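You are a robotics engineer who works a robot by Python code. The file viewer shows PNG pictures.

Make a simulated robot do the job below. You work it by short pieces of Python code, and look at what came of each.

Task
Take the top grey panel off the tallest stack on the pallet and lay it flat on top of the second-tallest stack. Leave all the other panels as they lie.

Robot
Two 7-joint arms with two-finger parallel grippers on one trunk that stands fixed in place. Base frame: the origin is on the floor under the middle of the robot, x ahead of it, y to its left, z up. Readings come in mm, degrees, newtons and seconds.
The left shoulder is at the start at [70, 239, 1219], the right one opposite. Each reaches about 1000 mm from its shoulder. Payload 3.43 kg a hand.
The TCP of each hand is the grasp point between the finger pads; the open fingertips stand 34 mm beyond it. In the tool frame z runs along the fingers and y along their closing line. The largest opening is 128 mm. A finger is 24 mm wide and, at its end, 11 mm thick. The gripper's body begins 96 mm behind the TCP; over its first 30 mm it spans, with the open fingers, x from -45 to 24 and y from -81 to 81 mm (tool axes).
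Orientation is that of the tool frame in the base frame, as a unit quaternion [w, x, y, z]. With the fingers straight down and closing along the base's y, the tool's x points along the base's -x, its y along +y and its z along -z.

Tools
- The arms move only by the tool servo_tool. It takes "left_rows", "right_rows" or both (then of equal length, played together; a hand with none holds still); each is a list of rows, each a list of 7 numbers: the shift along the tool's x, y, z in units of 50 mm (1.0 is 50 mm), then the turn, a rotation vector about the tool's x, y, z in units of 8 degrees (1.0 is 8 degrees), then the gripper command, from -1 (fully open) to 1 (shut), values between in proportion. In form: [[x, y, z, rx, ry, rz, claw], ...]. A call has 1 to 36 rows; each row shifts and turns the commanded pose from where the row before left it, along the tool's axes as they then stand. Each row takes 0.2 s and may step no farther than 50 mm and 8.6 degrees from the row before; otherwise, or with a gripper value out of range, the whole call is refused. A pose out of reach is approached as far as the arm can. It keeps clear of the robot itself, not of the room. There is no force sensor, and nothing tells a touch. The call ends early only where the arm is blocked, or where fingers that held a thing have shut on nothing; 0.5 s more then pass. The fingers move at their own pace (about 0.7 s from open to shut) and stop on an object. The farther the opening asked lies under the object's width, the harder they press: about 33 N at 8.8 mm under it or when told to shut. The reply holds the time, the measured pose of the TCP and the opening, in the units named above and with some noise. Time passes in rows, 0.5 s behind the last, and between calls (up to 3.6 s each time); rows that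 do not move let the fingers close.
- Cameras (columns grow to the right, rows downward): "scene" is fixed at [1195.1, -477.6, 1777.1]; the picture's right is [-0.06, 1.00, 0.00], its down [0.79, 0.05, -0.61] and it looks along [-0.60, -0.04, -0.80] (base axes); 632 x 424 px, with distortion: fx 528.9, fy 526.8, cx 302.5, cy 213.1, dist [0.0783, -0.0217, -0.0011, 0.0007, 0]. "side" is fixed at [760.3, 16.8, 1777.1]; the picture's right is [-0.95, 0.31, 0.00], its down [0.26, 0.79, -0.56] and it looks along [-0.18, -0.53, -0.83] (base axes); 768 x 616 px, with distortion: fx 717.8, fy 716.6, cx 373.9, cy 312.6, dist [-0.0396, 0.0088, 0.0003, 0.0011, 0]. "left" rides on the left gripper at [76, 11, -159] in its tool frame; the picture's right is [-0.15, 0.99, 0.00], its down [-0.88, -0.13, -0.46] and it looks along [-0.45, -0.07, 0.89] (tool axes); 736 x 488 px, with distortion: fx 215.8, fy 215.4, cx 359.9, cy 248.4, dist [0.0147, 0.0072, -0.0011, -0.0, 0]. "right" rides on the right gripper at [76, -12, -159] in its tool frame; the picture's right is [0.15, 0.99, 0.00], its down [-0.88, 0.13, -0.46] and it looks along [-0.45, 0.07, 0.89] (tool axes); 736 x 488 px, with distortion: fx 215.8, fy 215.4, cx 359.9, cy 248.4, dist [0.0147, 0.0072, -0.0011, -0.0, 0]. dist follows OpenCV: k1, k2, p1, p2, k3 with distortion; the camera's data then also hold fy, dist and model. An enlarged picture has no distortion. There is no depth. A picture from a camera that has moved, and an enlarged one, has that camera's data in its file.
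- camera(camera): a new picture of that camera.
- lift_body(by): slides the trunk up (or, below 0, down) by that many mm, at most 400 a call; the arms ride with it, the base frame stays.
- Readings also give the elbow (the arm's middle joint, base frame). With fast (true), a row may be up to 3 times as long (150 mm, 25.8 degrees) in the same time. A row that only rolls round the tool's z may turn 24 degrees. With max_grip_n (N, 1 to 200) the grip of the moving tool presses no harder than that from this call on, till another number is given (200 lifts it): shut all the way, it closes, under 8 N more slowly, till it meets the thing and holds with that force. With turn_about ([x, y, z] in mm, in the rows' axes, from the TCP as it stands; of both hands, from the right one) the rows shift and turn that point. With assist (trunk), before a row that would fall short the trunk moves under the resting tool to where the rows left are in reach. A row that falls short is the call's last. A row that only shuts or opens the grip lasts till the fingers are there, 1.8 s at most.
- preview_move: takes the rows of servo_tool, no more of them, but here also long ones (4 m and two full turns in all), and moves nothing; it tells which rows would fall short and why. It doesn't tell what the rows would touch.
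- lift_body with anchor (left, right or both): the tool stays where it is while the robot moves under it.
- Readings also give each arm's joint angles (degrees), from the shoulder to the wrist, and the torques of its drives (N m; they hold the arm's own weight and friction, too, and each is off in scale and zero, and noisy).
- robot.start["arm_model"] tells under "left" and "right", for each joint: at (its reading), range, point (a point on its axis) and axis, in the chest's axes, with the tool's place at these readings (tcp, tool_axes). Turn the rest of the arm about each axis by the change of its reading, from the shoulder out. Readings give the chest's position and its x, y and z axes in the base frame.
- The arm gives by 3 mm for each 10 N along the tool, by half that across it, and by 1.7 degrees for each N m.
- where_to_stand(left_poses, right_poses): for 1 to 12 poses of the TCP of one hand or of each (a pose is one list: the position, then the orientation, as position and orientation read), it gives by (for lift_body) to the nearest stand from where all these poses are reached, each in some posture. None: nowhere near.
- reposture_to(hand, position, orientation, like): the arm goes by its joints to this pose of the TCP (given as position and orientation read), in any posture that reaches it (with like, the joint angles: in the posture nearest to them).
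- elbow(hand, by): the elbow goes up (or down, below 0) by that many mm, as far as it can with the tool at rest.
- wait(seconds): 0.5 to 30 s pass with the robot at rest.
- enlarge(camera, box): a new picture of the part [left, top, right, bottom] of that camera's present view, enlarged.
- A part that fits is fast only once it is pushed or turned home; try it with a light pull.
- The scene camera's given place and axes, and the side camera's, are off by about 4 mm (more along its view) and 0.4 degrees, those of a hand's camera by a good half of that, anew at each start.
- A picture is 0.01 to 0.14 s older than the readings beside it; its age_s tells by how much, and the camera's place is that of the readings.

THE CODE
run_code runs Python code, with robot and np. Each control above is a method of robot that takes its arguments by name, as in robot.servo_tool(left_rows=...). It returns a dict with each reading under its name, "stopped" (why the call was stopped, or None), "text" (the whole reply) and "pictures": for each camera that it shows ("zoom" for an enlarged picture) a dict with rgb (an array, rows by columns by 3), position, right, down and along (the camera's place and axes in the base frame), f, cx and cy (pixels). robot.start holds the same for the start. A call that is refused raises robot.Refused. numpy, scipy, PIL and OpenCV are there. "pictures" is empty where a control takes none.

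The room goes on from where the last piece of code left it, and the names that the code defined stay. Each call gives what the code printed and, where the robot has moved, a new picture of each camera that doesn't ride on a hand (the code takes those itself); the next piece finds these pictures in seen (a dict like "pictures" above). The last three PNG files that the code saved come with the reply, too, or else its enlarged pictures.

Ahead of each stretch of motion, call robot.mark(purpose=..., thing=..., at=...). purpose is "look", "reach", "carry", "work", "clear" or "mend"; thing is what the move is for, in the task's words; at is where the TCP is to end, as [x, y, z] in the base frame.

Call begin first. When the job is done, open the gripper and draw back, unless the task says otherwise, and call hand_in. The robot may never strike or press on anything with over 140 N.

Request:
begin()

```text
The code runs in /workdir/runs/start0.
clock: 0.0
left_position: [592.2, -115.7, 1149.2]
left_orientation: [-0.001, 0.001, 1.0, 0.001]
left_width: 128.1
left_joint angles: [104.7, -0.3, -85.0, 75.2, -77.0, 98.3, -102.9]
left_joint torques: [30.22, 3.28, 8.85, -2.44, -0.33, -0.2, 0.14]
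left_elbow: [483.5, 202.8, 1332.4]
right_position: [343.6, -495.0, 1152.3]
right_orientation: [-0.001, 0.0, 1.0, 0.0]
right_width: 128.0
right_joint angles: [57.1, 90.5, -25.0, 127.2, -69.2, 114.8, -138.6]
right_joint torques: [7.8, 10.12, 7.85, -1.91, 0.27, -0.01, -0.07]
right_elbow: [93.5, -670.0, 1239.8]
trunk travel left (down, up): [-700.0, 240.0]
chest position: [3.0, -2.0, 1219.6]
chest axes: [[1.0, 0.0, -0.0033], [0.0, 1.0, 0.0024], [0.0033, -0.0024, 1.0]]
at 0 s; pictures: scene, side
```

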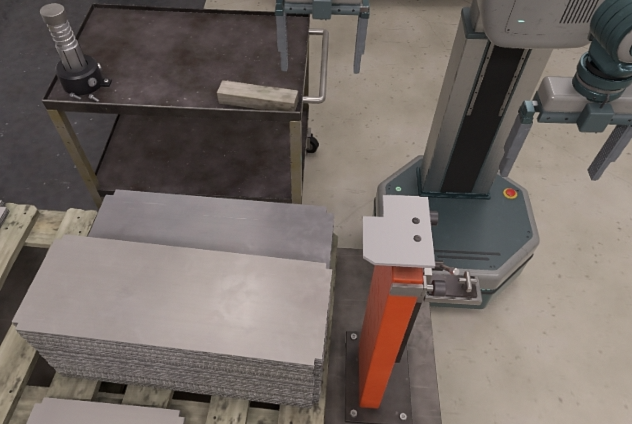

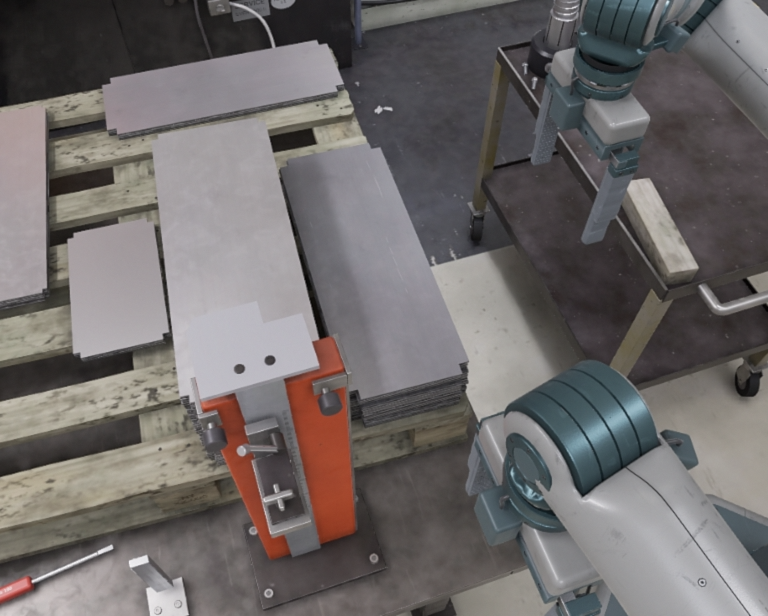

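```python
from PIL import Image
import cv2, json
print(robot.start.keys())
print(robot.start['text'])
print(robot.start['arm_model'])
P={}
for c in ['scene','side','left','right']:
    r=robot.camera(camera=c)
    p=r['pictures'][c]; P[c]=p
    print(c,{k:v for k,v in p.items() if k!='rgb'})
    Image.fromarray(p['rgb']).save(f'{c}0.png')
Image.fromarray(P['scene']['rgb']).resize((1264,848),Image.LANCZOS).save('scene_big.png')
```

```text
dict_keys(['stopped', 'text', 'clock', 'left_position', 'left_orientation', 'left_width', 'left_joint angles', 'left_joint torques', 'left_elbow', 'right_position', 'right_orientation', 'right_width', 'right_joint angles', 'right_joint torques', 'right_elbow', 'trunk travel left (down, up)', 'chest position', 'chest axes', 'pictures', 'arm_model'])
clock: 0.0
left_position: [592.2, -115.7, 1149.2]
left_orientation: [-0.001, 0.001, 1.0, 0.001]
left_width: 128.1
left_joint angles: [104.7, -0.3, -85.0, 75.2, -77.0, 98.3, -102.9]
left_joint torques: [30.22, 3.28, 8.85, -2.44, -0.33, -0.2, 0.14]
left_elbow: [483.5, 202.8, 1332.4]
right_position: [343.6, -495.0, 1152.3]
right_orientation: [-0.001, 0.0, 1.0, 0.0]
right_width: 128.0
right_joint angles: [57.1, 90.5, -25.0, 127.2, -69.2, 114.8, -138.6]
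right_joint torques: [7.8, 10.12, 7.85, -1.91, 0.27, -0.01, -0.07]
right_elbow: [93.5, -670.0, 1239.8]
trunk travel left (down, up): [-700.0, 240.0]
chest position: [3.0, -2.0, 1219.6]
chest axes: [[1.0, 0.0, -0.0033], [0.0, 1.0, 0.0024], [0.0033, -0.0024, 1.0]]
{'left': {'at': [104.74, -0.33, -84.97, 75.2, -76.95, 98.27, -102.85], 'range': [[-66.0, 170.0], [-23.0, 147.0], [-147.0, 147.0], [2.0, 144.0], [-164.0, 164.0], [-115.0, 115.0], [-172.0, 172.0]], 'point': [[66.0, 166.2, 0.2], [66.0, 242.4, 0.0], [190.2, 241.7, 33.1], [479.0, 207.6, 113.2], [533.4, 111.9, 136.6], [583.6, -108.8, 170.6], [583.9, -109.0, 115.6]], 'axis': [[0.0, -1.0, 0.0024], [-0.2576, 0.0023, 0.9662], [-0.9662, 0.0052, -0.2577], [0.2562, -0.09, -0.9624], [-0.2196, 0.9642, -0.1486], [0.9749, 0.2227, 0.0041], [-0.0051, 0.0038, 1.0]], 'slides': [False, False, False, False, False, False, False], 'tcp': [584.8, -109.7, -65.4], 'tool_axes': [[-1.0, -0.0003, -0.0051], [-0.0003, 1.0, -0.0038], [0.0051, -0.0038, -1.0]]}, 'right': {'at': [57.06, 90.51, -24.95, 127.15, -69.2, 114.84, -138.64], 'range': [[-66.0, 170.0], [-23.0, 147.0], [-147.0, 147.0], [2.0, 144.0], [-164.0, 164.0], [-115.0, 115.0], [-172.0, 172.0]], 'point': [[66.0, -160.4, 1.0], [66.0, -236.5, 1.2], [65.0, -365.0, 2.1], [90.4, -665.0, 21.7], [179.9, -626.2, 77.8], [335.1, -488.4, 174.3], [335.4, -488.6, 119.3]], 'axis': [[0.0, -1.0, 0.0024], [-0.5409, -0.002, -0.8411], [-0.0075, -0.9999, 0.0072], [-0.5344, 0.0101, 0.8452], [0.6782, 0.602, 0.4216], [-0.6614, 0.75, -0.007], [0.0059, -0.0041, -1.0]], 'slides': [False, False, False, False, False, False, False], 'tcp': [336.5, -489.4, -61.7], 'tool_axes': [[-1.0, -0.0008, -0.0059], [-0.0008, 1.0, -0.0041], [0.0059, -0.0041, -1.0]]}}
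scene {'position': array([1195.1, -477.6, 1777.1]), 'right': array([-0.0615,  0.9981,  0.    ]), 'down': array([ 0.7943,  0.0489, -0.6055]), 'along': array([-0.6044, -0.0372, -0.7958]), 'f': 528.9, 'cx': 302.5, 'cy': 213.1, 'fy': 526.8, 'dist': array([ 0.0783, -0.0217, -0.0011,  0.0007,  0.    ]), 'model': 'radial', 'age_s': 0.023}
side {'position': array([ 760.3,   16.8, 1777.1]), 'right': array([-0.9496,  0.3135,  0.    ]), 'down': array([ 0.2599,  0.7874, -0.559 ]), 'along': array([-0.1752, -0.5308, -0.8292]), 'f': 717.8, 'cx': 373.9, 'cy': 312.6, 'fy': 716.6, 'dist': array([-0.0396,  0.0088,  0.0003,  0.0011,  0.    ]), 'model': 'radial', 'age_s': 0.038}
left {'position': array([ 516.7, -105.1, 1308.5]), 'right': array([0.1459, 0.9893, 0.0012]), 'down': array([ 0.8809, -0.1306,  0.4551]), 'along': array([ 0.4503, -0.0654, -0.8905]), 'f': 215.8, 'cx': 359.9, 'cy': 248.4, 'fy': 215.4, 'dist': array([ 0.0147,  0.0072, -0.0011, -0.    ,  0.    ]), 'model': 'radial', 'age_s': 0.053}
right {'position': array([ 268.9, -506.8, 1310.4]), 'right': array([-1.484e-01,  9.889e-01,  7.000e-04]), 'down': array([0.8804, 0.1318, 0.4555]), 'along': array([ 0.4504,  0.0682, -0.8902]), 'f': 215.8, 'cx': 359.9, 'cy': 248.4, 'fy': 215.4, 'dist': array([ 0.0147,  0.0072, -0.0011, -0.    ,  0.    ]), 'model': 'radial', 'age_s': 0.038}
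at 0 s; pictures: left0.png, right0.png, scene_big.png
```

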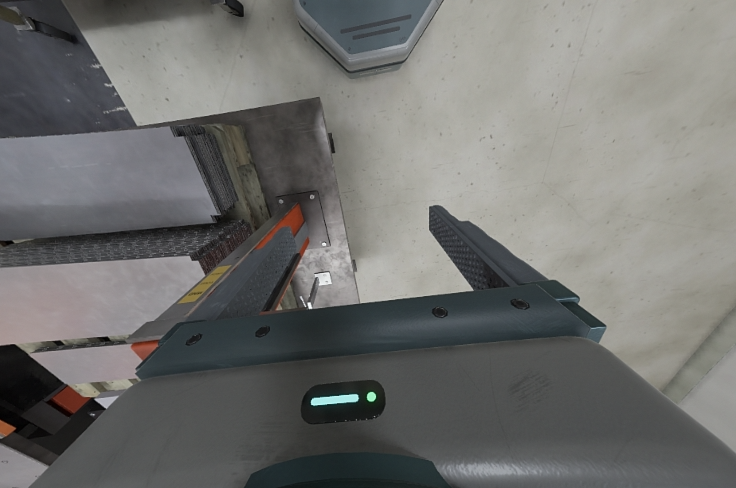

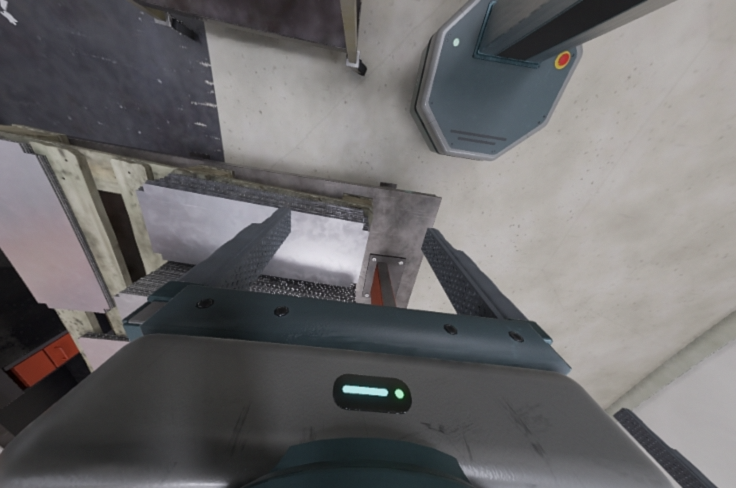

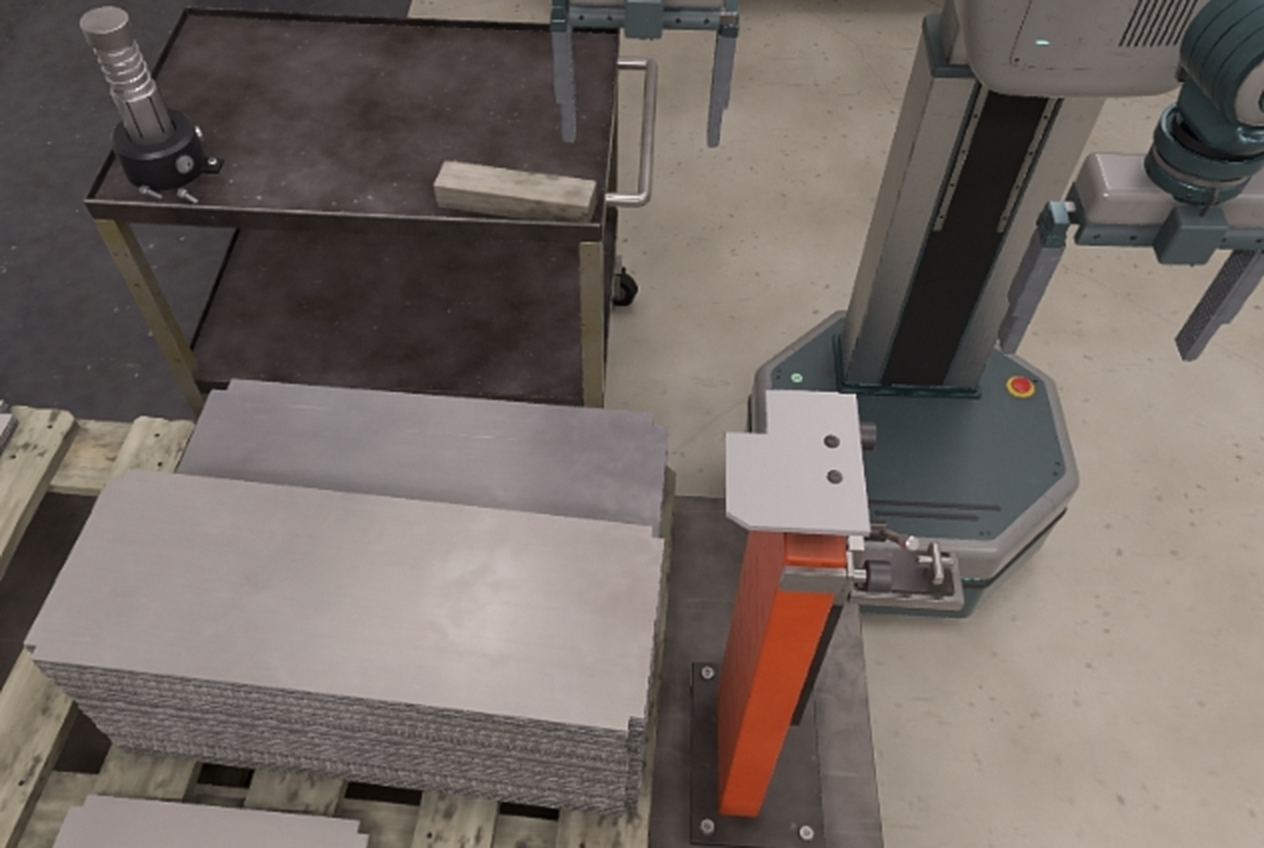

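```python
Z={}
def zoom(cam,box,name):
    r=robot.enlarge(camera=cam,box=box)
    p=r['pictures']['zoom']; Z[name]=p
    print(name,p['rgb'].shape,{k:v for k,v in p.items() if k!='rgb'})
    Image.fromarray(p['rgb']).save(name+'.png')
    return p
zoom('scene',[240,170,440,424],'s1')
zoom('scene',[0,170,200,424],'s2')
zoom('side',[130,260,490,500],'d1')
```

```text
s1 (421, 632, 3) {'position': array([1195.1, -477.6, 1777.1]), 'right': array([-0.0615,  0.9981,  0.    ]), 'down': array([ 0.7943,  0.0489, -0.6055]), 'along': array([-0.6044, -0.0372, -0.7958]), 'f': 881.9, 'cx': 254.0, 'cy': 72.0, 'age_s': 0.023}
s2 (421, 632, 3) {'position': array([1195.1, -477.6, 1777.1]), 'right': array([-0.0615,  0.9981,  0.    ]), 'down': array([ 0.7943,  0.0489, -0.6055]), 'along': array([-0.6044, -0.0372, -0.7958]), 'f': 883.4, 'cx': 539.2, 'cy': 72.0, 'age_s': 0.023}
d1 (614, 768, 3) {'position': array([ 760.3,   16.8, 1777.1]), 'right': array([-0.9496,  0.3135,  0.    ]), 'down': array([ 0.2599,  0.7874, -0.559 ]), 'along': array([-0.1752, -0.5308, -0.8292]), 'f': 1521.4, 'cx': 521.3, 'cy': 162.8, 'age_s': 0.038}
at 0 s; pictures: s1.png, s2.png, d1.png
```

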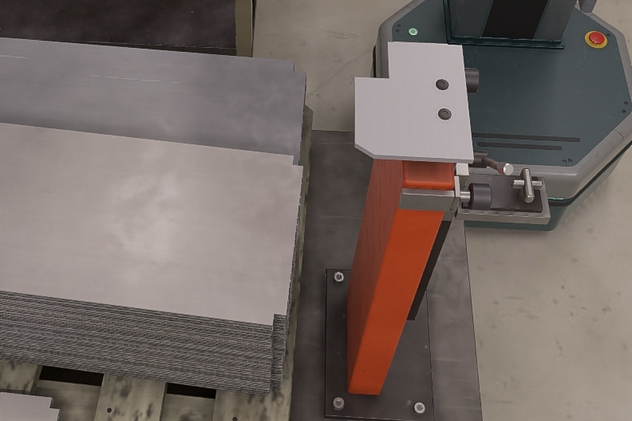

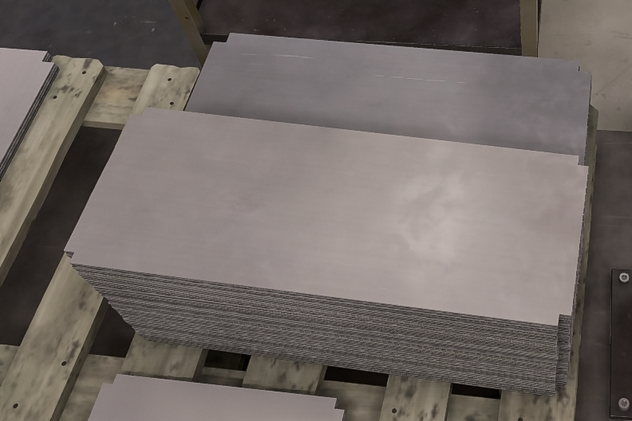

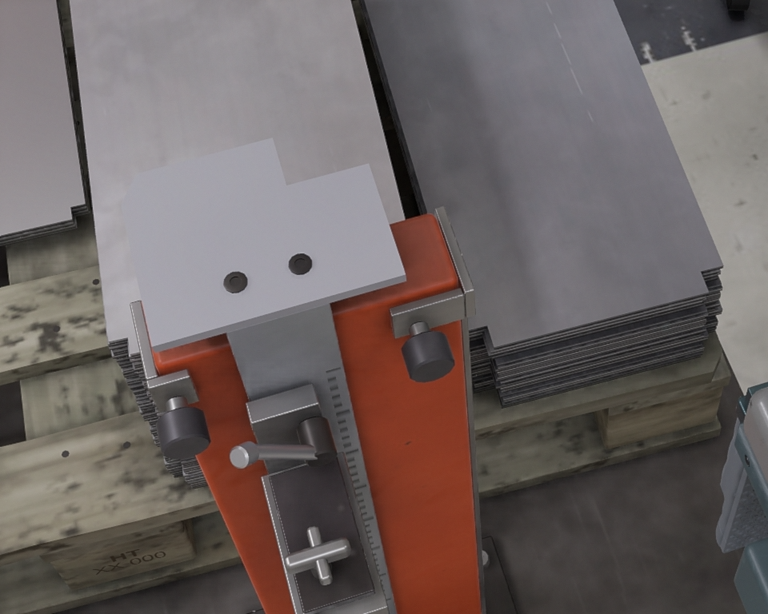

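```python
def ray(p,u,v):
    if 'dist' in p:
        K=np.array([[p['f'],0,p['cx']],[0,p['fy'],p['cy']],[0,0,1]])
        x,y=cv2.undistortPointsIter(np.array([[[u,v]]],float),K,np.array(p['dist']),None,None,(3,50,1e-9))[0,0]
    else:
        x=(u-p['cx'])/p['f']; y=(v-p['cy'])/p['f']
    d=np.array(p['right'])*x+np.array(p['down'])*y+np.array(p['along'])
    return np.array(p['position'],float),d/np.linalg.norm(d)
def tri(*obs):
    A=np.zeros((3,3));b=np.zeros(3);rs=[]
    for p,u,v in obs:
        o,d=ray(p,u,v);M=np.eye(3)-np.outer(d,d);A+=M;b+=M@o;rs.append((o,d))
    X=np.linalg.solve(A,b)
    return X.round(1),[round(float(np.linalg.norm(np.cross(X-o,d))),1) for o,d in rs]
def onz(p,u,v,z):
    o,d=ray(p,u,v);return (o+d*(z-o[2])/d[2])
def proj(p,X):
    X=np.atleast_2d(np.array(X,float))-np.array(p['position'])
    c=np.stack([X@np.array(p['right']),X@np.array(p['down']),X@np.array(p['along'])],1)
    K=np.array([[p['f'],0,p['cx']],[0,p.get('fy',p['f']),p['cy']],[0,0,1]])
    uv,_=cv2.projectPoints(c,np.zeros(3),np.zeros(3),K,np.array(p.get('dist',np.zeros(5))))
    return uv[:,0]
zoom('scene',[270,320,375,424],'sA')
zoom('scene',[280,195,385,285],'sB')
zoom('scene',[0,180,150,345],'sC')
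```

```text
sA (421, 632, 3) {'position': array([1195.1, -477.6, 1777.1]), 'right': array([-0.0615,  0.9981,  0.    ]), 'down': array([ 0.7943,  0.0489, -0.6055]), 'along': array([-0.6044, -0.0372, -0.7958]), 'f': 2170.9, 'cx': 234.4, 'cy': -438.8, 'age_s': 0.023}
sB (421, 632, 3) {'position': array([1195.1, -477.6, 1777.1]), 'right': array([-0.0615,  0.9981,  0.    ]), 'down': array([ 0.7943,  0.0489, -0.6055]), 'along': array([-0.6044, -0.0372, -0.7958]), 'f': 2468.9, 'cx': 176.3, 'cy': 84.8, 'age_s': 0.023}
sC (421, 632, 3) {'position': array([1195.1, -477.6, 1777.1]), 'right': array([-0.0615,  0.9981,  0.    ]), 'down': array([ 0.7943,  0.0489, -0.6055]), 'along': array([-0.6044, -0.0372, -0.7958]), 'f': 1357.8, 'cx': 828.8, 'cy': 84.5, 'age_s': 0.023}
at 0 s; pictures: sA.png, sB.png, sC.png
```

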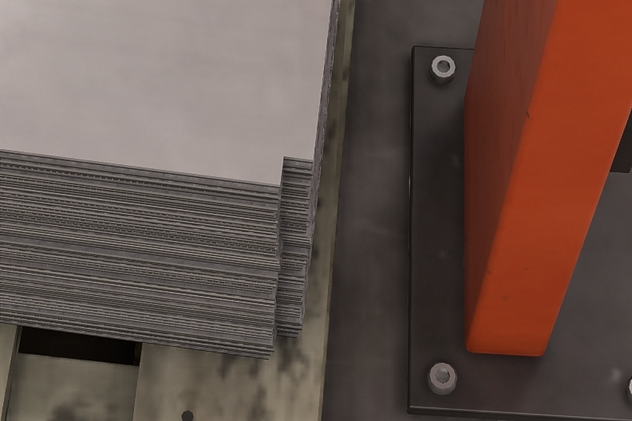

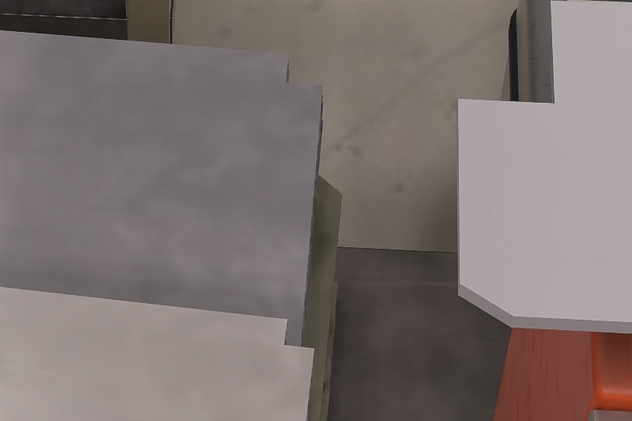

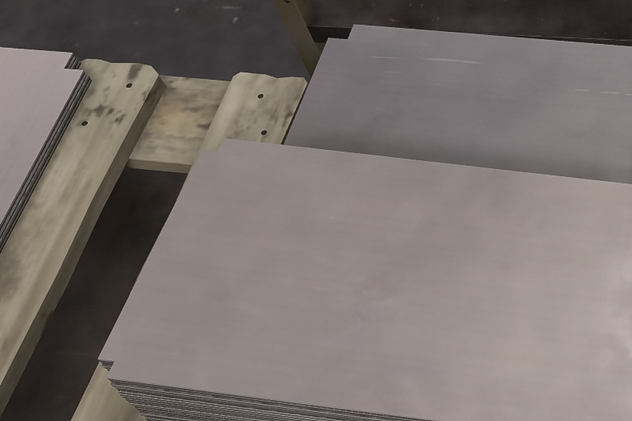

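```python
zoom('side',[130,90,410,210],'dA')
zoom('side',[150,360,278,470],'dB')
zoom('side',[345,340,485,445],'dC')
```

```text
dA (614, 768, 3) {'position': array([ 760.3,   16.8, 1777.1]), 'right': array([-0.9496,  0.3135,  0.    ]), 'down': array([ 0.2599,  0.7874, -0.559 ]), 'along': array([-0.1752, -0.5308, -0.8292]), 'f': 1951.8, 'cx': 669.7, 'cy': 753.0, 'age_s': 0.038}
dB (614, 768, 3) {'position': array([ 760.3,   16.8, 1777.1]), 'right': array([-0.9496,  0.3135,  0.    ]), 'down': array([ 0.2599,  0.7874, -0.559 ]), 'along': array([-0.1752, -0.5308, -0.8292]), 'f': 3967.5, 'cx': 1272.2, 'cy': -262.6, 'age_s': 0.038}
dC (614, 768, 3) {'position': array([ 760.3,   16.8, 1777.1]), 'right': array([-0.9496,  0.3135,  0.    ]), 'down': array([ 0.2599,  0.7874, -0.559 ]), 'along': array([-0.1752, -0.5308, -0.8292]), 'f': 3931.8, 'cx': 158.5, 'cy': -132.0, 'age_s': 0.038}
at 0 s; pictures: dA.png, dB.png, dC.png
```

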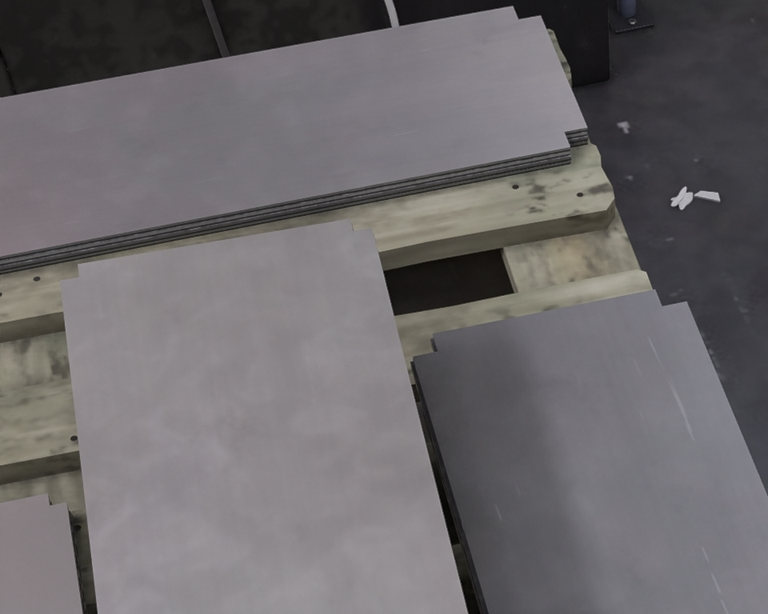

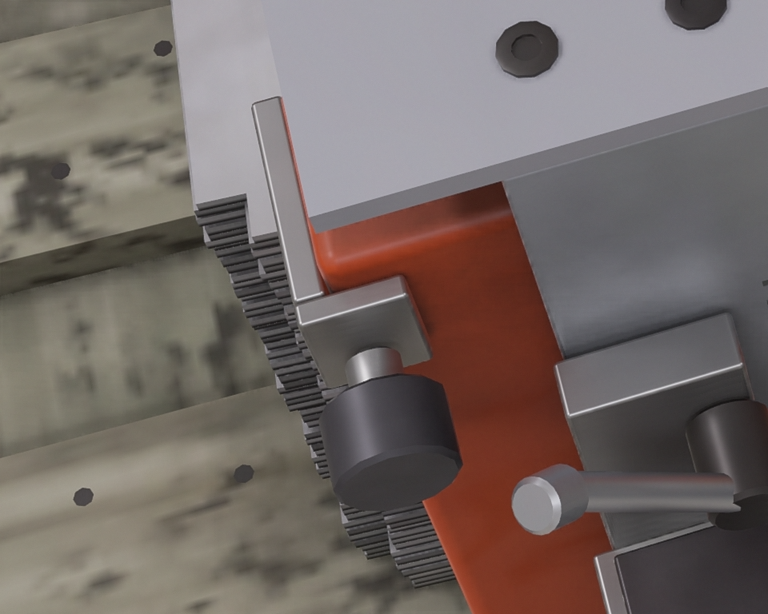

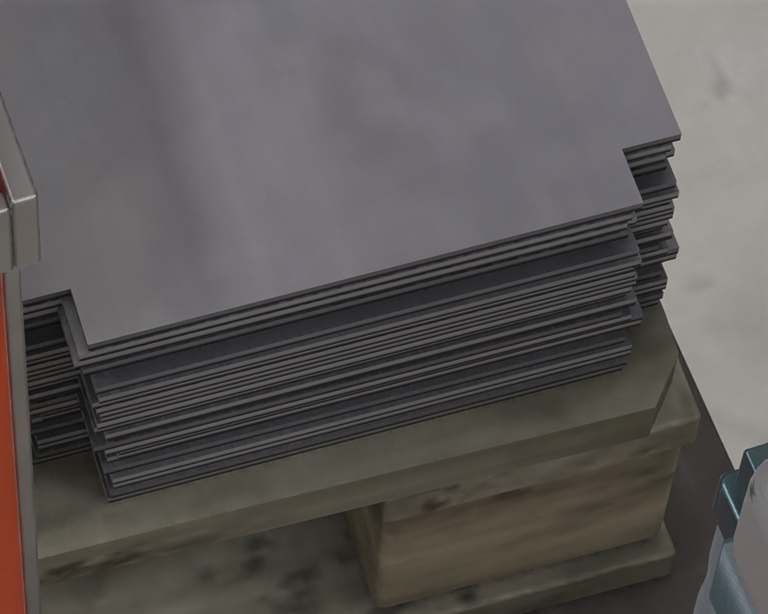

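```python
print('tall')
print('far,-x a',tri((Z['sC'],223,139),(Z['dA'],372,228)))
print('far,-x b',tri((Z['sC'],200,150),(Z['dA'],350,220)))
print('far,+x a',tri((Z['sC'],98,359),(Z['dA'],78,265)))
print('far,+x b',tri((Z['sC'],107,378),(Z['dA'],62,281)))
print('near,+x a',tri((Z['sA'],279,185),(Z['dB'],195,204)))
print('near,+x in',tri((Z['sA'],283,156),(Z['dB'],245,194)))
print('near,+x b',tri((Z['sA'],312,159),(Z['dB'],251,237)))
print('second')
print('near -x a',tri((Z['sB'],288,54),(Z['dC'],680,134)))
print('near -x in',tri((Z['sB'],286,83),(Z['dC'],623,149)))
print('near -x b',tri((Z['sB'],322,86),(Z['dC'],642,204)))
print('far -x a',tri((Z['sC'],354,25),(Z['dA'],687,302)))
print('far -x in',tri((Z['sC'],348,39),(Z['dA'],662,306)))
print('far -x b',tri((Z['sC'],329,38),(Z['dA'],655,290)))
print('third', tri((Z['sC'],72,53),(Z['dA'],587,127)),tri((Z['sC'],83,70),(Z['dA'],570,148)))
print('post top plate')
print(tri((Z['s1'],388,42),(Z['d1'],368,164)))
print(tri((Z['s1'],388,78),(Z['d1'],286,185)))
print(tri((Z['s1'],355,78),(Z['d1'],273,139)))
print(tri((Z['s1'],462,45),(Z['d1'],405,275)))
print(tri((Z['s1'],473,158),(Z['d1'],153,346)))
print('screws',tri((Z['s1'],442,85),(Z['d1'],301,264)),tri((Z['s1'],445,114),(Z['d1'],235,282)))
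print('pallet nails',tri((Z['sC'],128,85),(Z['dA'],580,194)),tri((Z['sC'],84,123),(Z['dA'],515,187)))
print('tall bottom', tri((Z['sA'],272,358),(Z['dB'],366,558)))
```

```text
tall
far,-x a (array([ 633.8, -972.4,  929.7]), [2.0, 2.0])
far,-x b (array([ 644.9, -986.3,  928.7]), [2.7, 2.7])
far,+x a (array([ 817.8, -996.7,  929.8]), [2.0, 2.0])
far,+x b (array([ 829.9, -986.7,  928.1]), [1.5, 1.5])
near,+x a (array([ 866.6, -479.2,  930.5]), [1.2, 1.2])
near,+x in (array([ 854.6, -478. ,  930.8]), [1.3, 1.3])
near,+x b (array([ 855.3, -466.2,  930.9]), [1.4, 1.4])
second
near -x a (array([ 444.7, -467.7,  816.3]), [1.7, 1.7])
near -x in (array([ 461.9, -468.2,  815.7]), [1.3, 1.3])
near -x b (array([ 463.2, -450.4,  815.9]), [1.7, 1.7])
far -x a (array([ 423.5, -962.4,  813.7]), [1.8, 1.8])
far -x in (array([ 442.1, -962.1,  815.9]), [2.0, 2.0])
far -x b (array([ 441.4, -980.2,  814.9]), [2.1, 2.1])
third (array([  405.2, -1275.8,   724.9]), [2.1, 2.1]) (array([  425.6, -1256.4,   724.2]), [2.8, 2.8])
post top plate
(array([ 702. , -389.7, 1178.7]), [1.5, 1.5])
(array([ 741.5, -390.7, 1178.4]), [1.8, 1.8])
(array([ 741.7, -418.9, 1177.1]), [1.2, 1.2])
(array([ 701.9, -325.6, 1179.3]), [1.5, 1.5])
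(array([ 816.7, -326. , 1178.6]), [1.4, 1.4])
screws (array([ 745.5, -345.9, 1178.5]), [1.0, 1.0]) (array([ 775.9, -345.6, 1179.5]), [1.1, 1.1])
pallet nails (array([  429.8, -1216.2,   709.3]), [2.4, 2.4]) (array([  478. , -1241. ,   709.7]), [2.6, 2.6])
tall bottom (array([ 867.3, -479.2,  712.2]), [0.8, 0.8])
at 0 s; pictures: none, as the robot has not moved
```

```python
zoom('scene',[200,0,390,130],'sD')
zoom('side',[590,160,768,330],'dD')
zoom('scene',[470,40,632,190],'sE')
```

```text
sD (421, 632, 3) {'position': array([1195.1, -477.6, 1777.1]), 'right': array([-0.0615,  0.9981,  0.    ]), 'down': array([ 0.7943,  0.0489, -0.6055]), 'along': array([-0.6044, -0.0372, -0.7958]), 'f': 1738.6, 'cx': 340.4, 'cy': 694.1, 'age_s': 0.023}
dD (614, 768, 3) {'position': array([ 760.3,   16.8, 1777.1]), 'right': array([-0.9496,  0.3135,  0.    ]), 'down': array([ 0.2599,  0.7874, -0.559 ]), 'along': array([-0.1752, -0.5308, -0.8292]), 'f': 2559.7, 'cx': -673.5, 'cy': 551.8, 'age_s': 0.038}
sE (421, 632, 3) {'position': array([1195.1, -477.6, 1777.1]), 'right': array([-0.0615,  0.9981,  0.    ]), 'down': array([ 0.7943,  0.0489, -0.6055]), 'along': array([-0.6044, -0.0372, -0.7958]), 'f': 1500.1, 'cx': -283.9, 'cy': 484.6, 'age_s': 0.023}
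at 0 s; pictures: sD.png, dD.png, sE.png
```

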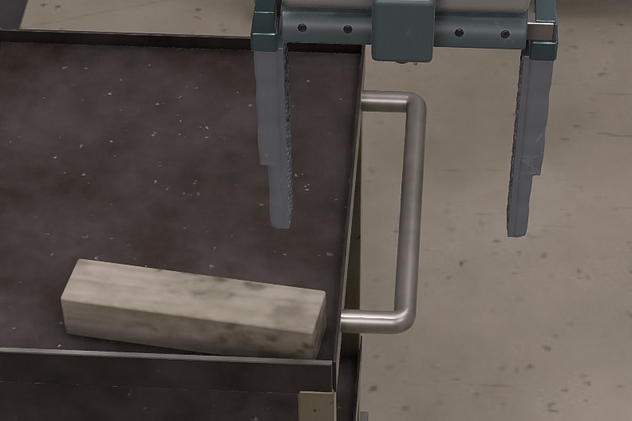

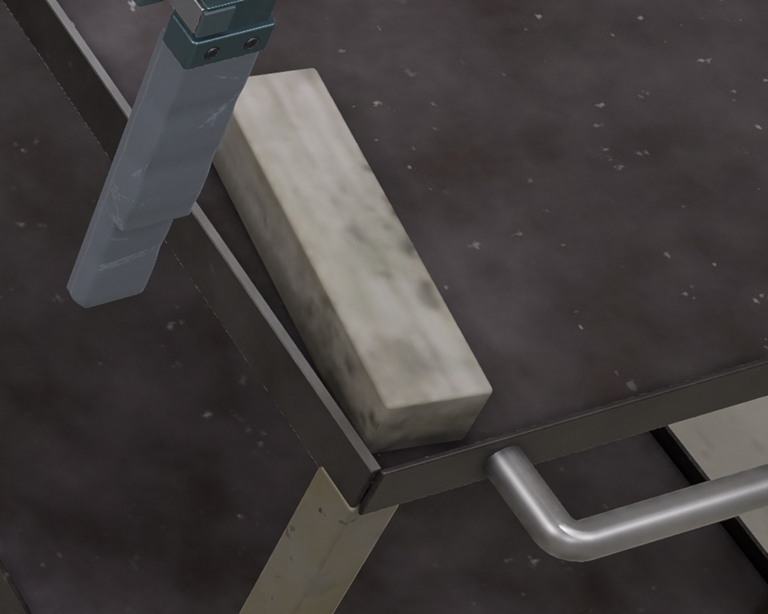

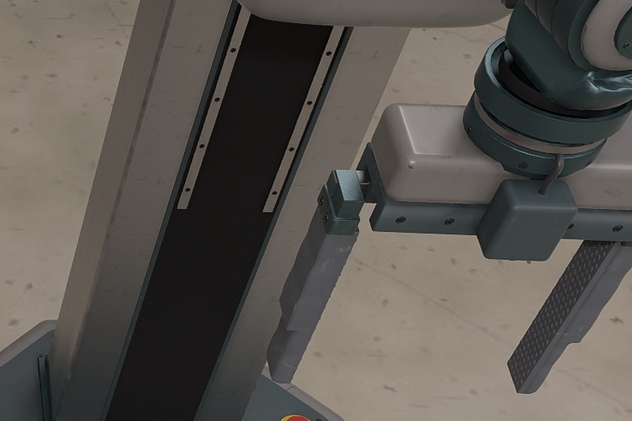

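```python
zoom('left',[130,205,255,285],'lA')
zoom('left',[0,110,280,380],'lB')
zoom('right',[110,160,390,340],'rA')
```

```text
lA (486, 736, 3) {'position': array([ 516.7, -105.1, 1308.5]), 'right': array([0.1459, 0.9893, 0.0012]), 'down': array([ 0.8809, -0.1306,  0.4551]), 'along': array([ 0.4503, -0.0654, -0.8905]), 'f': 1316.5, 'cx': 1370.9, 'cy': 263.2, 'age_s': 0.053}
lB (486, 736, 3) {'position': array([ 516.7, -105.1, 1308.5]), 'right': array([0.1459, 0.9893, 0.0012]), 'down': array([ 0.8809, -0.1306,  0.4551]), 'along': array([ 0.4503, -0.0654, -0.8905]), 'f': 391.9, 'cx': 662.6, 'cy': 248.5, 'age_s': 0.053}
rA (486, 736, 3) {'position': array([ 268.9, -506.8, 1310.4]), 'right': array([-1.484e-01,  9.889e-01,  7.000e-04]), 'down': array([0.8804, 0.1318, 0.4555]), 'along': array([ 0.4504,  0.0682, -0.8902]), 'f': 582.5, 'cx': 654.8, 'cy': 238.4, 'age_s': 0.038}
at 0 s; pictures: lA.png, lB.png, rA.png
```

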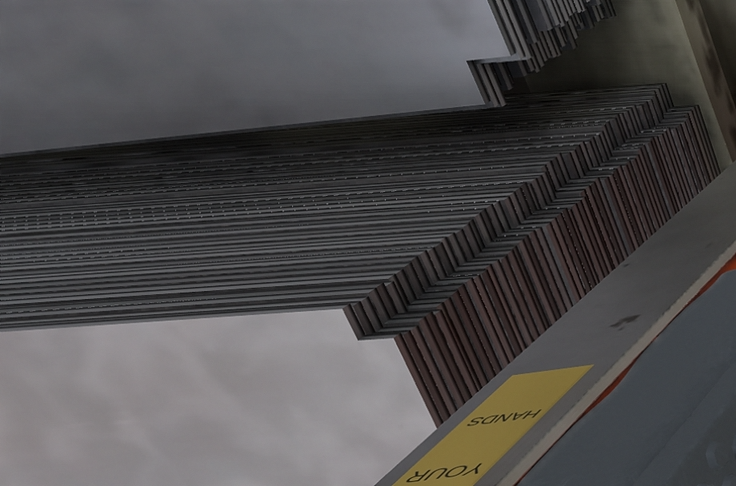

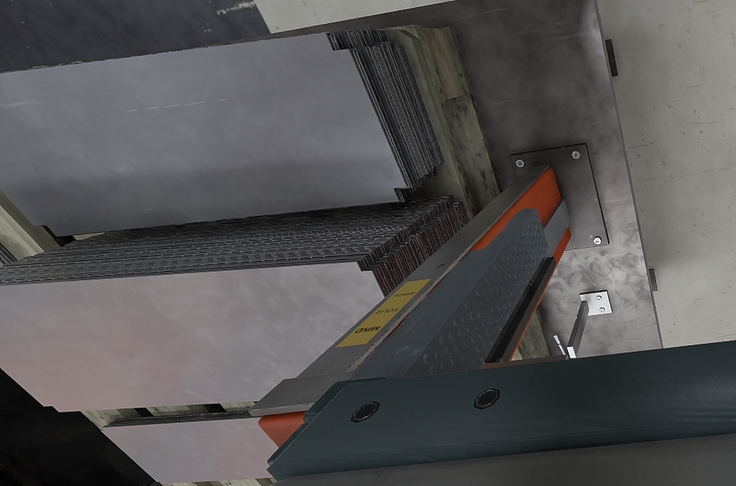

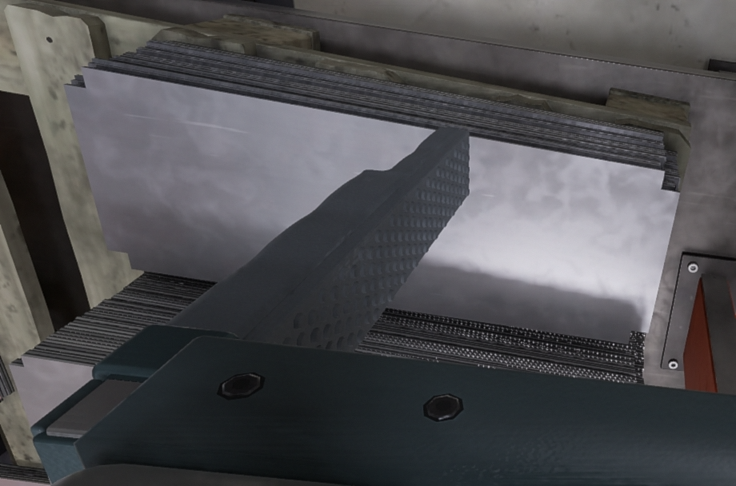

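```python
print('cart corner',tri((Z['sD'],334,363),(Z['dD'],377,472)))
print('block',tri((Z['sD'],326,292),(Z['dD'],491,391)),tri((Z['sD'],316,334),(Z['dD'],386,407)),tri((Z['sD'],79,260),(Z['dD'],314,69)))
print('cart far corner',tri((P['scene'],43,100),(P['side'],498,48)))
print('handle',tri((Z['sD'],404,321),(Z['dD'],566,540)))
print('tool base',tri((P['scene'],80,75),(P['side'],548,50)))
print('tall near -x a',tri((Z['sB'],287,319),(Z['lA'],342,308)))
print('tall near -x in',tri((Z['sB'],285,345),(Z['lA'],358,340)))
print('tall near -x b',tri((Z['sB'],314,348),(Z['lA'],393,337)))
print('tall far -x a',tri((Z['sC'],223,139),(Z['dA'],372,228),(Z['rA'],22,357)))
print('2 near -x a',tri((Z['sB'],288,54),(Z['dC'],680,134),(Z['rA'],665,170),(Z['lB'],326,33)))
print('2 near -x in',tri((Z['sB'],286,83),(Z['dC'],623,149),(Z['rA'],661,189),(Z['lB'],333,50)))
print('2 near +x a',tri((Z['dC'],88,345),(Z['lA'],510,55)))
print('2 near +x in',tri((Z['dC'],71,290),(Z['lA'],467,61)))
print('2 far -x a',tri((Z['sC'],354,25),(Z['dA'],687,302),(Z['rA'],83,67)))
print('2 far +x',tri((Z['dA'],415,357),(Z['rA'],132,269)),tri((Z['dA'],435,334),(Z['rA'],102,249)))
print('2 near +x b', onz(Z['lA'],486,105,816))
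print('pallet corner',tri((Z['dC'],679,349),(Z['sB'],342,194)))
print('table corner',tri((P['left'],320,97),(P['right'],441,197)))
print('cart block from right cam')
for n,box in [('lA',(330,250,470,400)),('sA',(220,130,340,230)),('dB',(170,170,300,290))]:
    im=Image.fromarray(Z[n]['rgb']).crop(box); im=im.resize((im.width*7,im.height*7),Image.BICUBIC); im.save('c_'+n+'.png')
```

```text
cart corner (array([  -9.6, -556.7,  689.5]), [2.1, 2.1])
block (array([ -72.7, -568.1,  719.2]), [2.1, 2.1]) (array([ -11.9, -573.5,  722.3]), [1.1, 1.1]) (array([-108.5, -804.6,  715.4]), [2.3, 2.3])
cart far corner (array([   -7.1, -1332.9,   689.8]), [3.2, 3.2])
handle (array([ -90.9, -495.3,  673.4]), [1.6, 1.6])
tool base (array([  -83.1, -1232.4,   732.8]), [0.2, 0.2])
tall near -x a (array([ 671.9, -464.8,  936. ]), [1.2, 1.2])
tall near -x in (array([ 683.9, -465.3,  936.1]), [1.0, 1.0])
tall near -x b (array([ 684.6, -453.7,  935.9]), [1.1, 1.1])
tall far -x a (array([ 637.5, -966.2,  936.5]), [3.4, 3.2, 1.9])
2 near -x a (array([ 447.1, -468. ,  818.4]), [2.1, 2.6, 2.6, 1.3])
2 near -x in (array([ 464.7, -468.5,  819. ]), [1.4, 3.0, 3.2, 0.7])
2 near +x a (array([ 625.4, -452.3,  824. ]), [0.7, 0.7])
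2 near +x in (array([ 624.9, -469. ,  825.1]), [0.5, 0.5])
2 far -x a (array([ 428.3, -957.3,  820.3]), [3.0, 3.1, 1.8])
2 far +x (array([ 621.6, -960.6,  823.3]), [1.9, 1.9]) (array([ 602.8, -981.6,  822.2]), [3.7, 3.7])
2 near +x b [ 644.96756057 -477.17132354  816.        ]
pallet corner (array([ 449.2, -440.8,  718.3]), [7.8, 7.8])
table corner (array([ 404.1, -202.3,  568.6]), [3.4, 3.4])
cart block from right cam
at 0 s; pictures: c_lA.png, c_sA.png, c_dB.png
```

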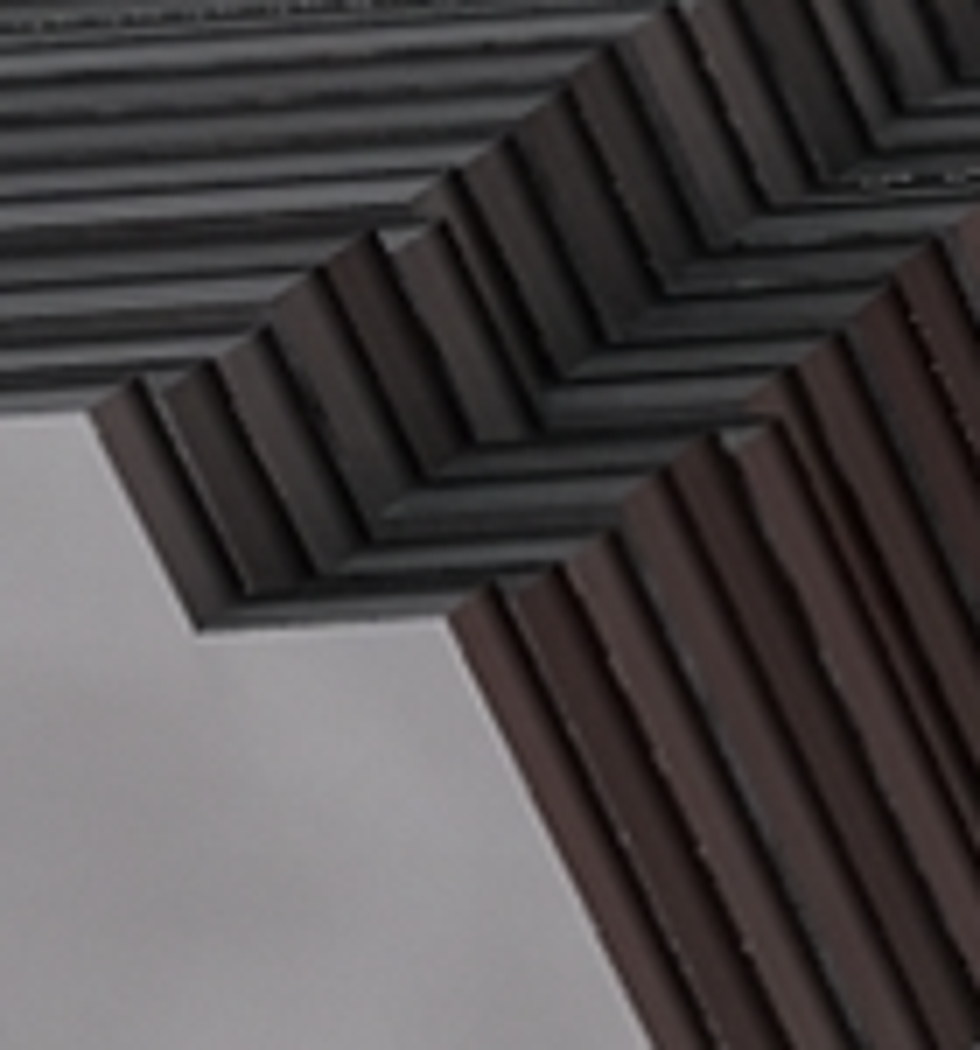

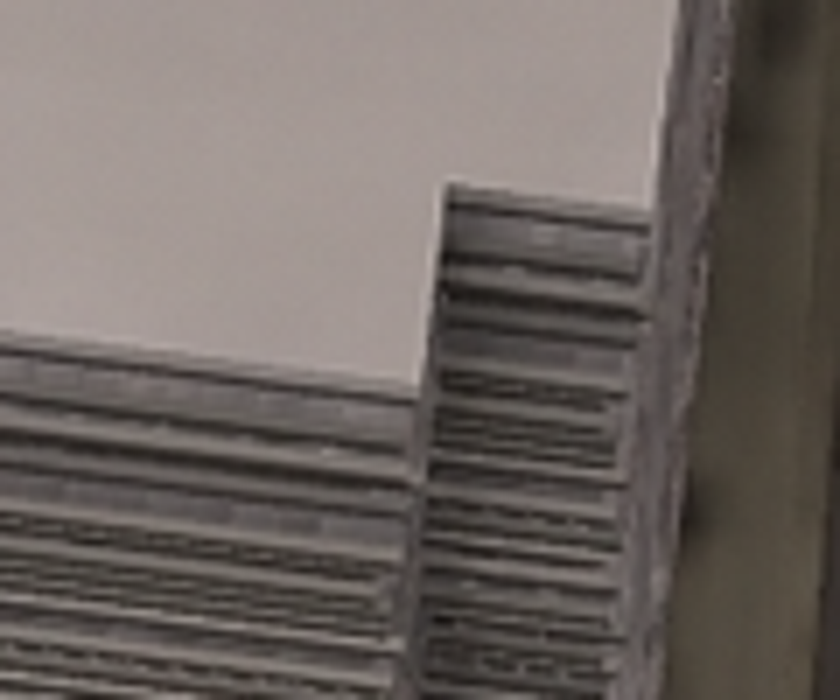

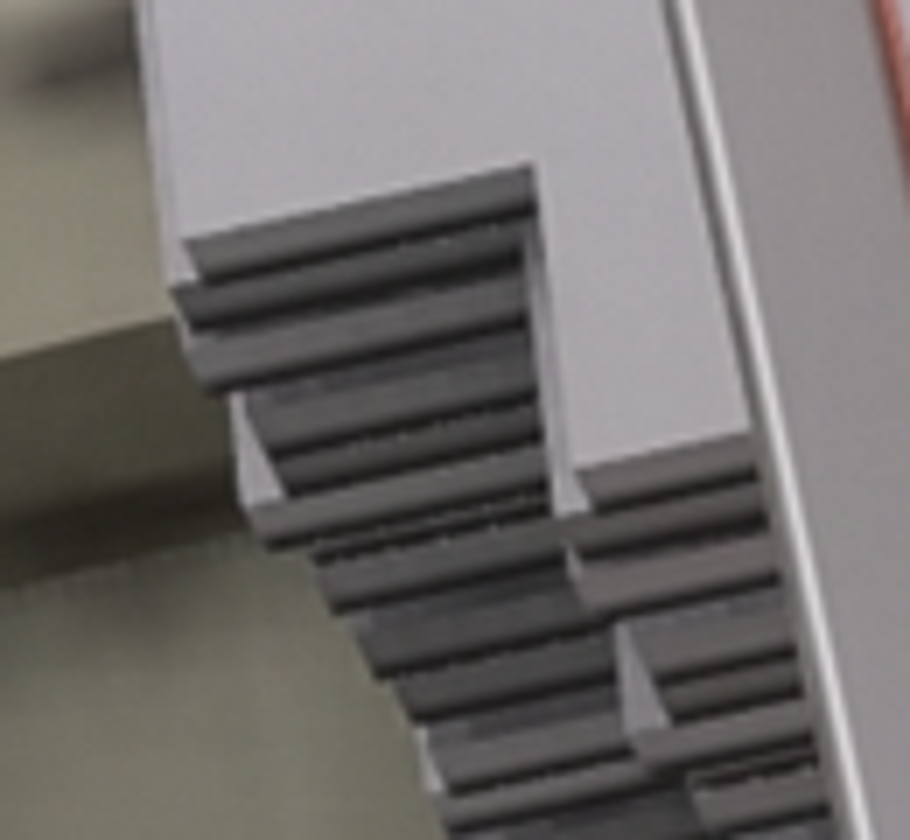

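```python
from scipy.spatial.transform import Rotation as Rot, Slerp
from scipy.optimize import least_squares
camof=lambda n:{'s':'scene','d':'side','l':'left','r':'right'}[n[0]]
Z['s0']=P['scene'];Z['d0']=P['side'];Z['l0']=P['left'];Z['r0']=P['right']
obs={
'T_fm_a':[('sC',223,139),('dA',372,228),('rA',22,357)],
'T_fm_b':[('sC',200,150),('dA',350,220)],
'T_fp_a':[('sC',98,359),('dA',78,265)],
'T_fp_b':[('sC',107,378),('dA',62,281)],
'T_np_a':[('sA',279.3,184.8),('dB',195.8,204)],
'T_np_i':[('sA',283,155.5),('dB',245.6,193)],
'T_np_b':[('sA',312.5,159.5),('dB',251.7,236.8)],
'T_nm_a':[('sB',287,319),('lA',342,308)],
'T_nm_i':[('sB',285,345),('lA',357.5,340)],
'T_nm_b':[('sB',314,348),('lA',393,337.5)],
'S_nm_a':[('sB',288,54),('dC',680,134),('rA',665,170),('lB',326,33)],
'S_nm_i':[('sB',286,83),('dC',623,149),('rA',661,189),('lB',333,50)],
'S_nm_b':[('sB',322,86),('dC',642,204),('rA',679,192)],
'S_np_a':[('dC',88,345),('lA',510,55),('rA',646,332)],
'S_np_i':[('dC',71,290),('lA',467,61),('rA',631,331)],
'S_fm_a':[('sC',354,25),('dA',687,302),('rA',83,67)],
'S_fm_i':[('sC',348,39),('dA',662,306),('rA',86,88)],
'S_fm_b':[('sC',329,38),('dA',655,290),('rA',65,85)],
'S_fp_a':[('dA',415,357),('rA',132,269)],
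'S_fp_b':[('dA',435,334),('rA',102,249)],
'P1':[('s1',388,42),('d1',368,164)],'P2':[('s1',388,78),('d1',286,185)],'P3':[('s1',355,78),('d1',273,139)],
'P4':[('s1',462,45),('d1',405,275)],'P5':[('s1',473,158),('d1',153,346)],
'n1':[('sC',128,85),('dA',580,194)],'n2':[('sC',84,123),('dA',515,187)],
'n3':[('sC',260,96),('rA',49,40)],
'b1':[('sA',443,66),('lB',520,163),('rA',693,268)],
'c1':[('sD',334,363),('dD',377,472)],
}
cams=['scene','side','left','right']
def adj(p,e):
    q=dict(p);R=Rot.from_rotvec(np.radians(e[3:])).as_matrix()
    q['position']=np.array(p['position'])+e[:3]
    for k in('right','down','along'):q[k]=R@np.array(p[k])
    return q
names=list(obs)
X0=np.array([tri(*[(Z[n],u,v) for n,u,v in obs[k]])[0] for k in names])
def res(x):
    E=dict(zip(cams,x[:24].reshape(4,6)));zt=dict(zip('TSP',x[24:27]));X=x[27:].reshape(-1,3);r=[]
    for c in cams:
        s=1 if c in('scene','side') else .6
        r+=list(E[c][:3]/(3*s))+list(E[c][3:]/(.28*s))
    for k,Xk in zip(names,X):
        for n,u,v in obs[k]:
            r+=list((proj(adj(Z[n],E[camof(n)]),Xk)[0]-[u,v])/1.0)
        if k[0] in zt:r.append((Xk[2]-zt[k[0]])/.3)
    return np.array(r)
s=least_squares(res,np.r_[np.zeros(24),933,818,1180,X0.ravel()],loss='soft_l1')
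C=np.linalg.inv(s.jac.T@s.jac)
E=dict(zip(cams,s.x[:24].reshape(4,6)));print({k:v.round(2) for k,v in E.items()});print(s.x[24:27],np.sqrt(np.diag(C))[24:30],s.cost)
XB=dict(zip(names,s.x[27:].reshape(-1,3)))
for k in names:print(k,XB[k].round(1))
```

```text
{'scene': array([ 0.54,  0.86, -2.35, -0.03, -0.18,  0.08]), 'side': array([ 0.04, -1.12,  1.55, -0.04, -0.2 ,  0.08]), 'left': array([ 0.71, -0.22, -1.15, -0.  , -0.03,  0.05]), 'right': array([-0.99,  0.3 ,  1.47,  0.11,  0.1 , -0.07])}
[ 932.84321757  815.23097722 1178.34344295] [2.41258462 2.93677292 2.0134234  2.06601265 3.09946763 2.43132672] 17.823888310607956
T_fm_a [ 640.2 -969.9  932.9]
T_fm_b [ 651.2 -983.6  932.8]
T_fp_a [ 823.  -994.8  932.9]
T_fp_b [ 835.2 -983.7  932.8]
T_np_a [ 870.8 -479.8  932.8]
T_np_i [ 858.9 -478.9  932.9]
T_np_b [ 859.6 -466.9  932.8]
T_nm_a [ 674.5 -465.8  932.8]
T_nm_i [ 686.5 -466.5  932.9]
T_nm_b [ 687.3 -454.7  932.8]
S_nm_a [ 449.3 -469.4  815.2]
S_nm_i [ 466.6 -469.9  815.3]
S_nm_b [ 468.  -452.1  815.2]
S_np_a [ 628.2 -458.8  815.1]
S_np_i [ 627.8 -476.2  815.3]
S_fm_a [ 429.9 -961.6  815.2]
S_fm_i [ 447.4 -963.3  815.3]
S_fm_b [ 447.3 -980.3  815.2]
S_fp_a [ 625.2 -969.7  815.3]
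S_fp_b [ 606.  -989.5  815.2]
P1 [ 705.6 -391.3 1178.3]
P2 [ 745.3 -392.1 1178.3]
P3 [ 745.4 -419.9 1178.3]
P4 [ 705.3 -327.4 1178.4]
P5 [ 820.4 -327.7 1178.4]
n1 [  437.2 -1214.4   711.7]
n2 [  485.3 -1238.8   712.4]
n3 [  441.  -1081.9   710.4]
b1 [ 665.4 -390.2  598.4]
c1 [  -4.2 -558.9  687. ]
at 0 s; pictures: none, as the robot has not moved
```

```python
AM=robot.start['arm_model']['right']
def fk(q,st):
    Rc=np.array(st['chest axes']).T;pc=np.array(st['chest position'])
    R=np.eye(3);t=np.zeros(3);pts=[];axs=[]
    for i in range(7):
        p=np.array(AM['point'][i]);a=np.array(AM['axis'][i]);a=a/np.linalg.norm(a)
        pts.append(pc+Rc@(R@p+t));axs.append(Rc@R@a)
        Ri=Rot.from_rotvec(a*np.radians(q[i]-AM['at'][i])).as_matrix()
        t=R@(p-Ri@p)+t;R=R@Ri
    return pc+Rc@(R@np.array(AM['tcp'])+t),Rc@R@np.array(AM['tool_axes']).T,np.array(pts),np.array(axs)
def q2R(q):return Rot.from_quat([q[1],q[2],q[3],q[0]]).as_matrix()
def R2q(R):
    q=Rot.from_matrix(R).as_quat();return [q[3],q[0],q[1],q[2]]
def pose(st):return np.array(st['right_position'],float),q2R(st['right_orientation'])
def claw(w):return float(np.clip(1-2*w/128,-1,1))
def rows_from(p,R,seq):
    rows=[]
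    for p2,R2,c in seq:
        rows.append([*(R.T@(p2-p)/50),*(np.degrees(Rot.from_matrix(R.T@R2).as_rotvec())/8),c]);p,R=p2,R2
    return [[float(v) for v in r] for r in rows]
def line(p,R,p2,R2,c,c2,n):
    S=Slerp([0,1],Rot.from_matrix([R,R2]))
    return [(p+(p2-p)*t,S(t).as_matrix(),c+(c2-c)*t) for t in np.linspace(0,1,n+1)[1:]]
up=np.array([0,0,1.])
def frame(yaw,tilt,roll=0):
    # tilt from straight down toward +x; roll about tool z
    R0=np.array([[-1,0,0],[0,1,0],[0,0,-1.]])
    return Rot.from_euler('z',yaw,degrees=True).as_matrix()@Rot.from_euler('y',-tilt,degrees=True).as_matrix()@R0@Rot.from_euler('z',roll,degrees=True).as_matrix()
nv=lambda yaw:np.array([np.cos(np.radians(yaw)),np.sin(np.radians(yaw)),0])
cT=np.array([755.2,-724.8,933.]);yT=-4.0;nT=nv(yT)
cS=np.array([537.6,-719.4,816.]);yS=-2.3;nS=nv(yS)
st=robot.start;p0,R0=pose(st)
for tilt in (30,40):
  for roll in (90,-90):
    Rd=frame(yT,tilt);tip=np.array([10,0,34.])
    pd=cT-Rd@tip
    Rg=frame(yT,90,roll);Rp=frame(yS,90,roll)
    seq=[(pd+up*30,Rd,-1),(pd-up*7,Rd,-1),(pd-up*7-nT*68,Rd,-1),(pd+up*25-nT*90,Rd,-1),(cT-nT*230,Rg,0),(cT-nT*142,Rg,0),(cT-nT*300+up*15,Rg,0),(cS-nS*140,Rp,0),(cS-nS*215,Rp,0),(cS-nS*132,Rp,0),(cS-nS*200+up*150,Rp,0)]
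    for sub in (seq[:6],seq):
        r=robot.preview_move(right_rows=rows_from(p0,R0,sub))
        print(tilt,roll,Rg[:,0].round(2),r['text'])
print(r.keys())
for i in range(3):
    r=robot.camera(camera='right');print(r['text'])
```

```text
30 90 [ 0.07  1.   -0.  ] right hand would fall short: row 1, 2, 3, 4, 5 (row 1: joint 7 at its end (1 is at the shoulder); short by 139.0 mm and 9.0 degrees; another posture of the arm reaches the last pose; with assist the robot looks for a place from which the rows are in reach)
30 90 [ 0.07  1.   -0.  ] right hand would fall short: row 1, 2, 3, 4, 5, 9, 10 (row 1: joint 7 at its end (1 is at the shoulder); short by 139.0 mm and 9.0 degrees; another posture of the arm reaches the last pose; with assist the robot looks for a place from which the rows are in reach)
30 -90 [-0.07 -1.   -0.  ] right hand would fall short: row 1, 2, 3, 4, 5, 6 (row 1: joint 7 at its end (1 is at the shoulder); short by 139.0 mm and 9.0 degrees; another posture of the arm reaches the last pose; with assist the robot looks for a place from which the rows are in reach)
30 -90 [-0.07 -1.   -0.  ] right hand would fall short: row 1, 2, 3, 4, 5, 6, 7, 8, 9, 10, 11 (row 1: joint 7 at its end (1 is at the shoulder); short by 139.0 mm and 9.0 degrees; another posture of the arm reaches the last pose; with assist the robot looks for a place from which the rows are in reach)
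40 90 [ 0.07  1.   -0.  ] right hand would fall short: row 1, 2, 3, 4, 5 (row 1: joint 7 at its end (1 is at the shoulder); short by 96.0 mm and 8.0 degrees; another posture of the arm reaches the last pose; with assist the robot looks for a place from which the rows are in reach)
40 90 [ 0.07  1.   -0.  ] right hand would fall short: row 1, 2, 3, 4, 5, 9, 10 (row 1: joint 7 at its end (1 is at the shoulder); short by 96.0 mm and 8.0 degrees; another posture of the arm reaches the last pose; with assist the robot looks for a place from which the rows are in reach)
40 -90 [-0.07 -1.   -0.  ] right hand would fall short: row 1, 2, 3, 4, 5, 6 (row 1: joint 7 at its end (1 is at the shoulder); short by 96.0 mm and 8.0 degrees; another posture of the arm reaches the last pose; with assist the robot looks for a place from which the rows are in reach)
40 -90 [-0.07 -1.   -0.  ] right hand would fall short: row 1, 2, 3, 4, 5, 6, 7, 8, 9, 10, 11 (row 1: joint 7 at its end (1 is at the shoulder); short by 96.0 mm and 8.0 degrees; another posture of the arm reaches the last pose; with assist the robot looks for a place from which the rows are in reach)
dict_keys(['stopped', 'text', 'right hand would fall short', 'pictures'])
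taken
taken
taken
at 0 s; pictures: scene, side
```

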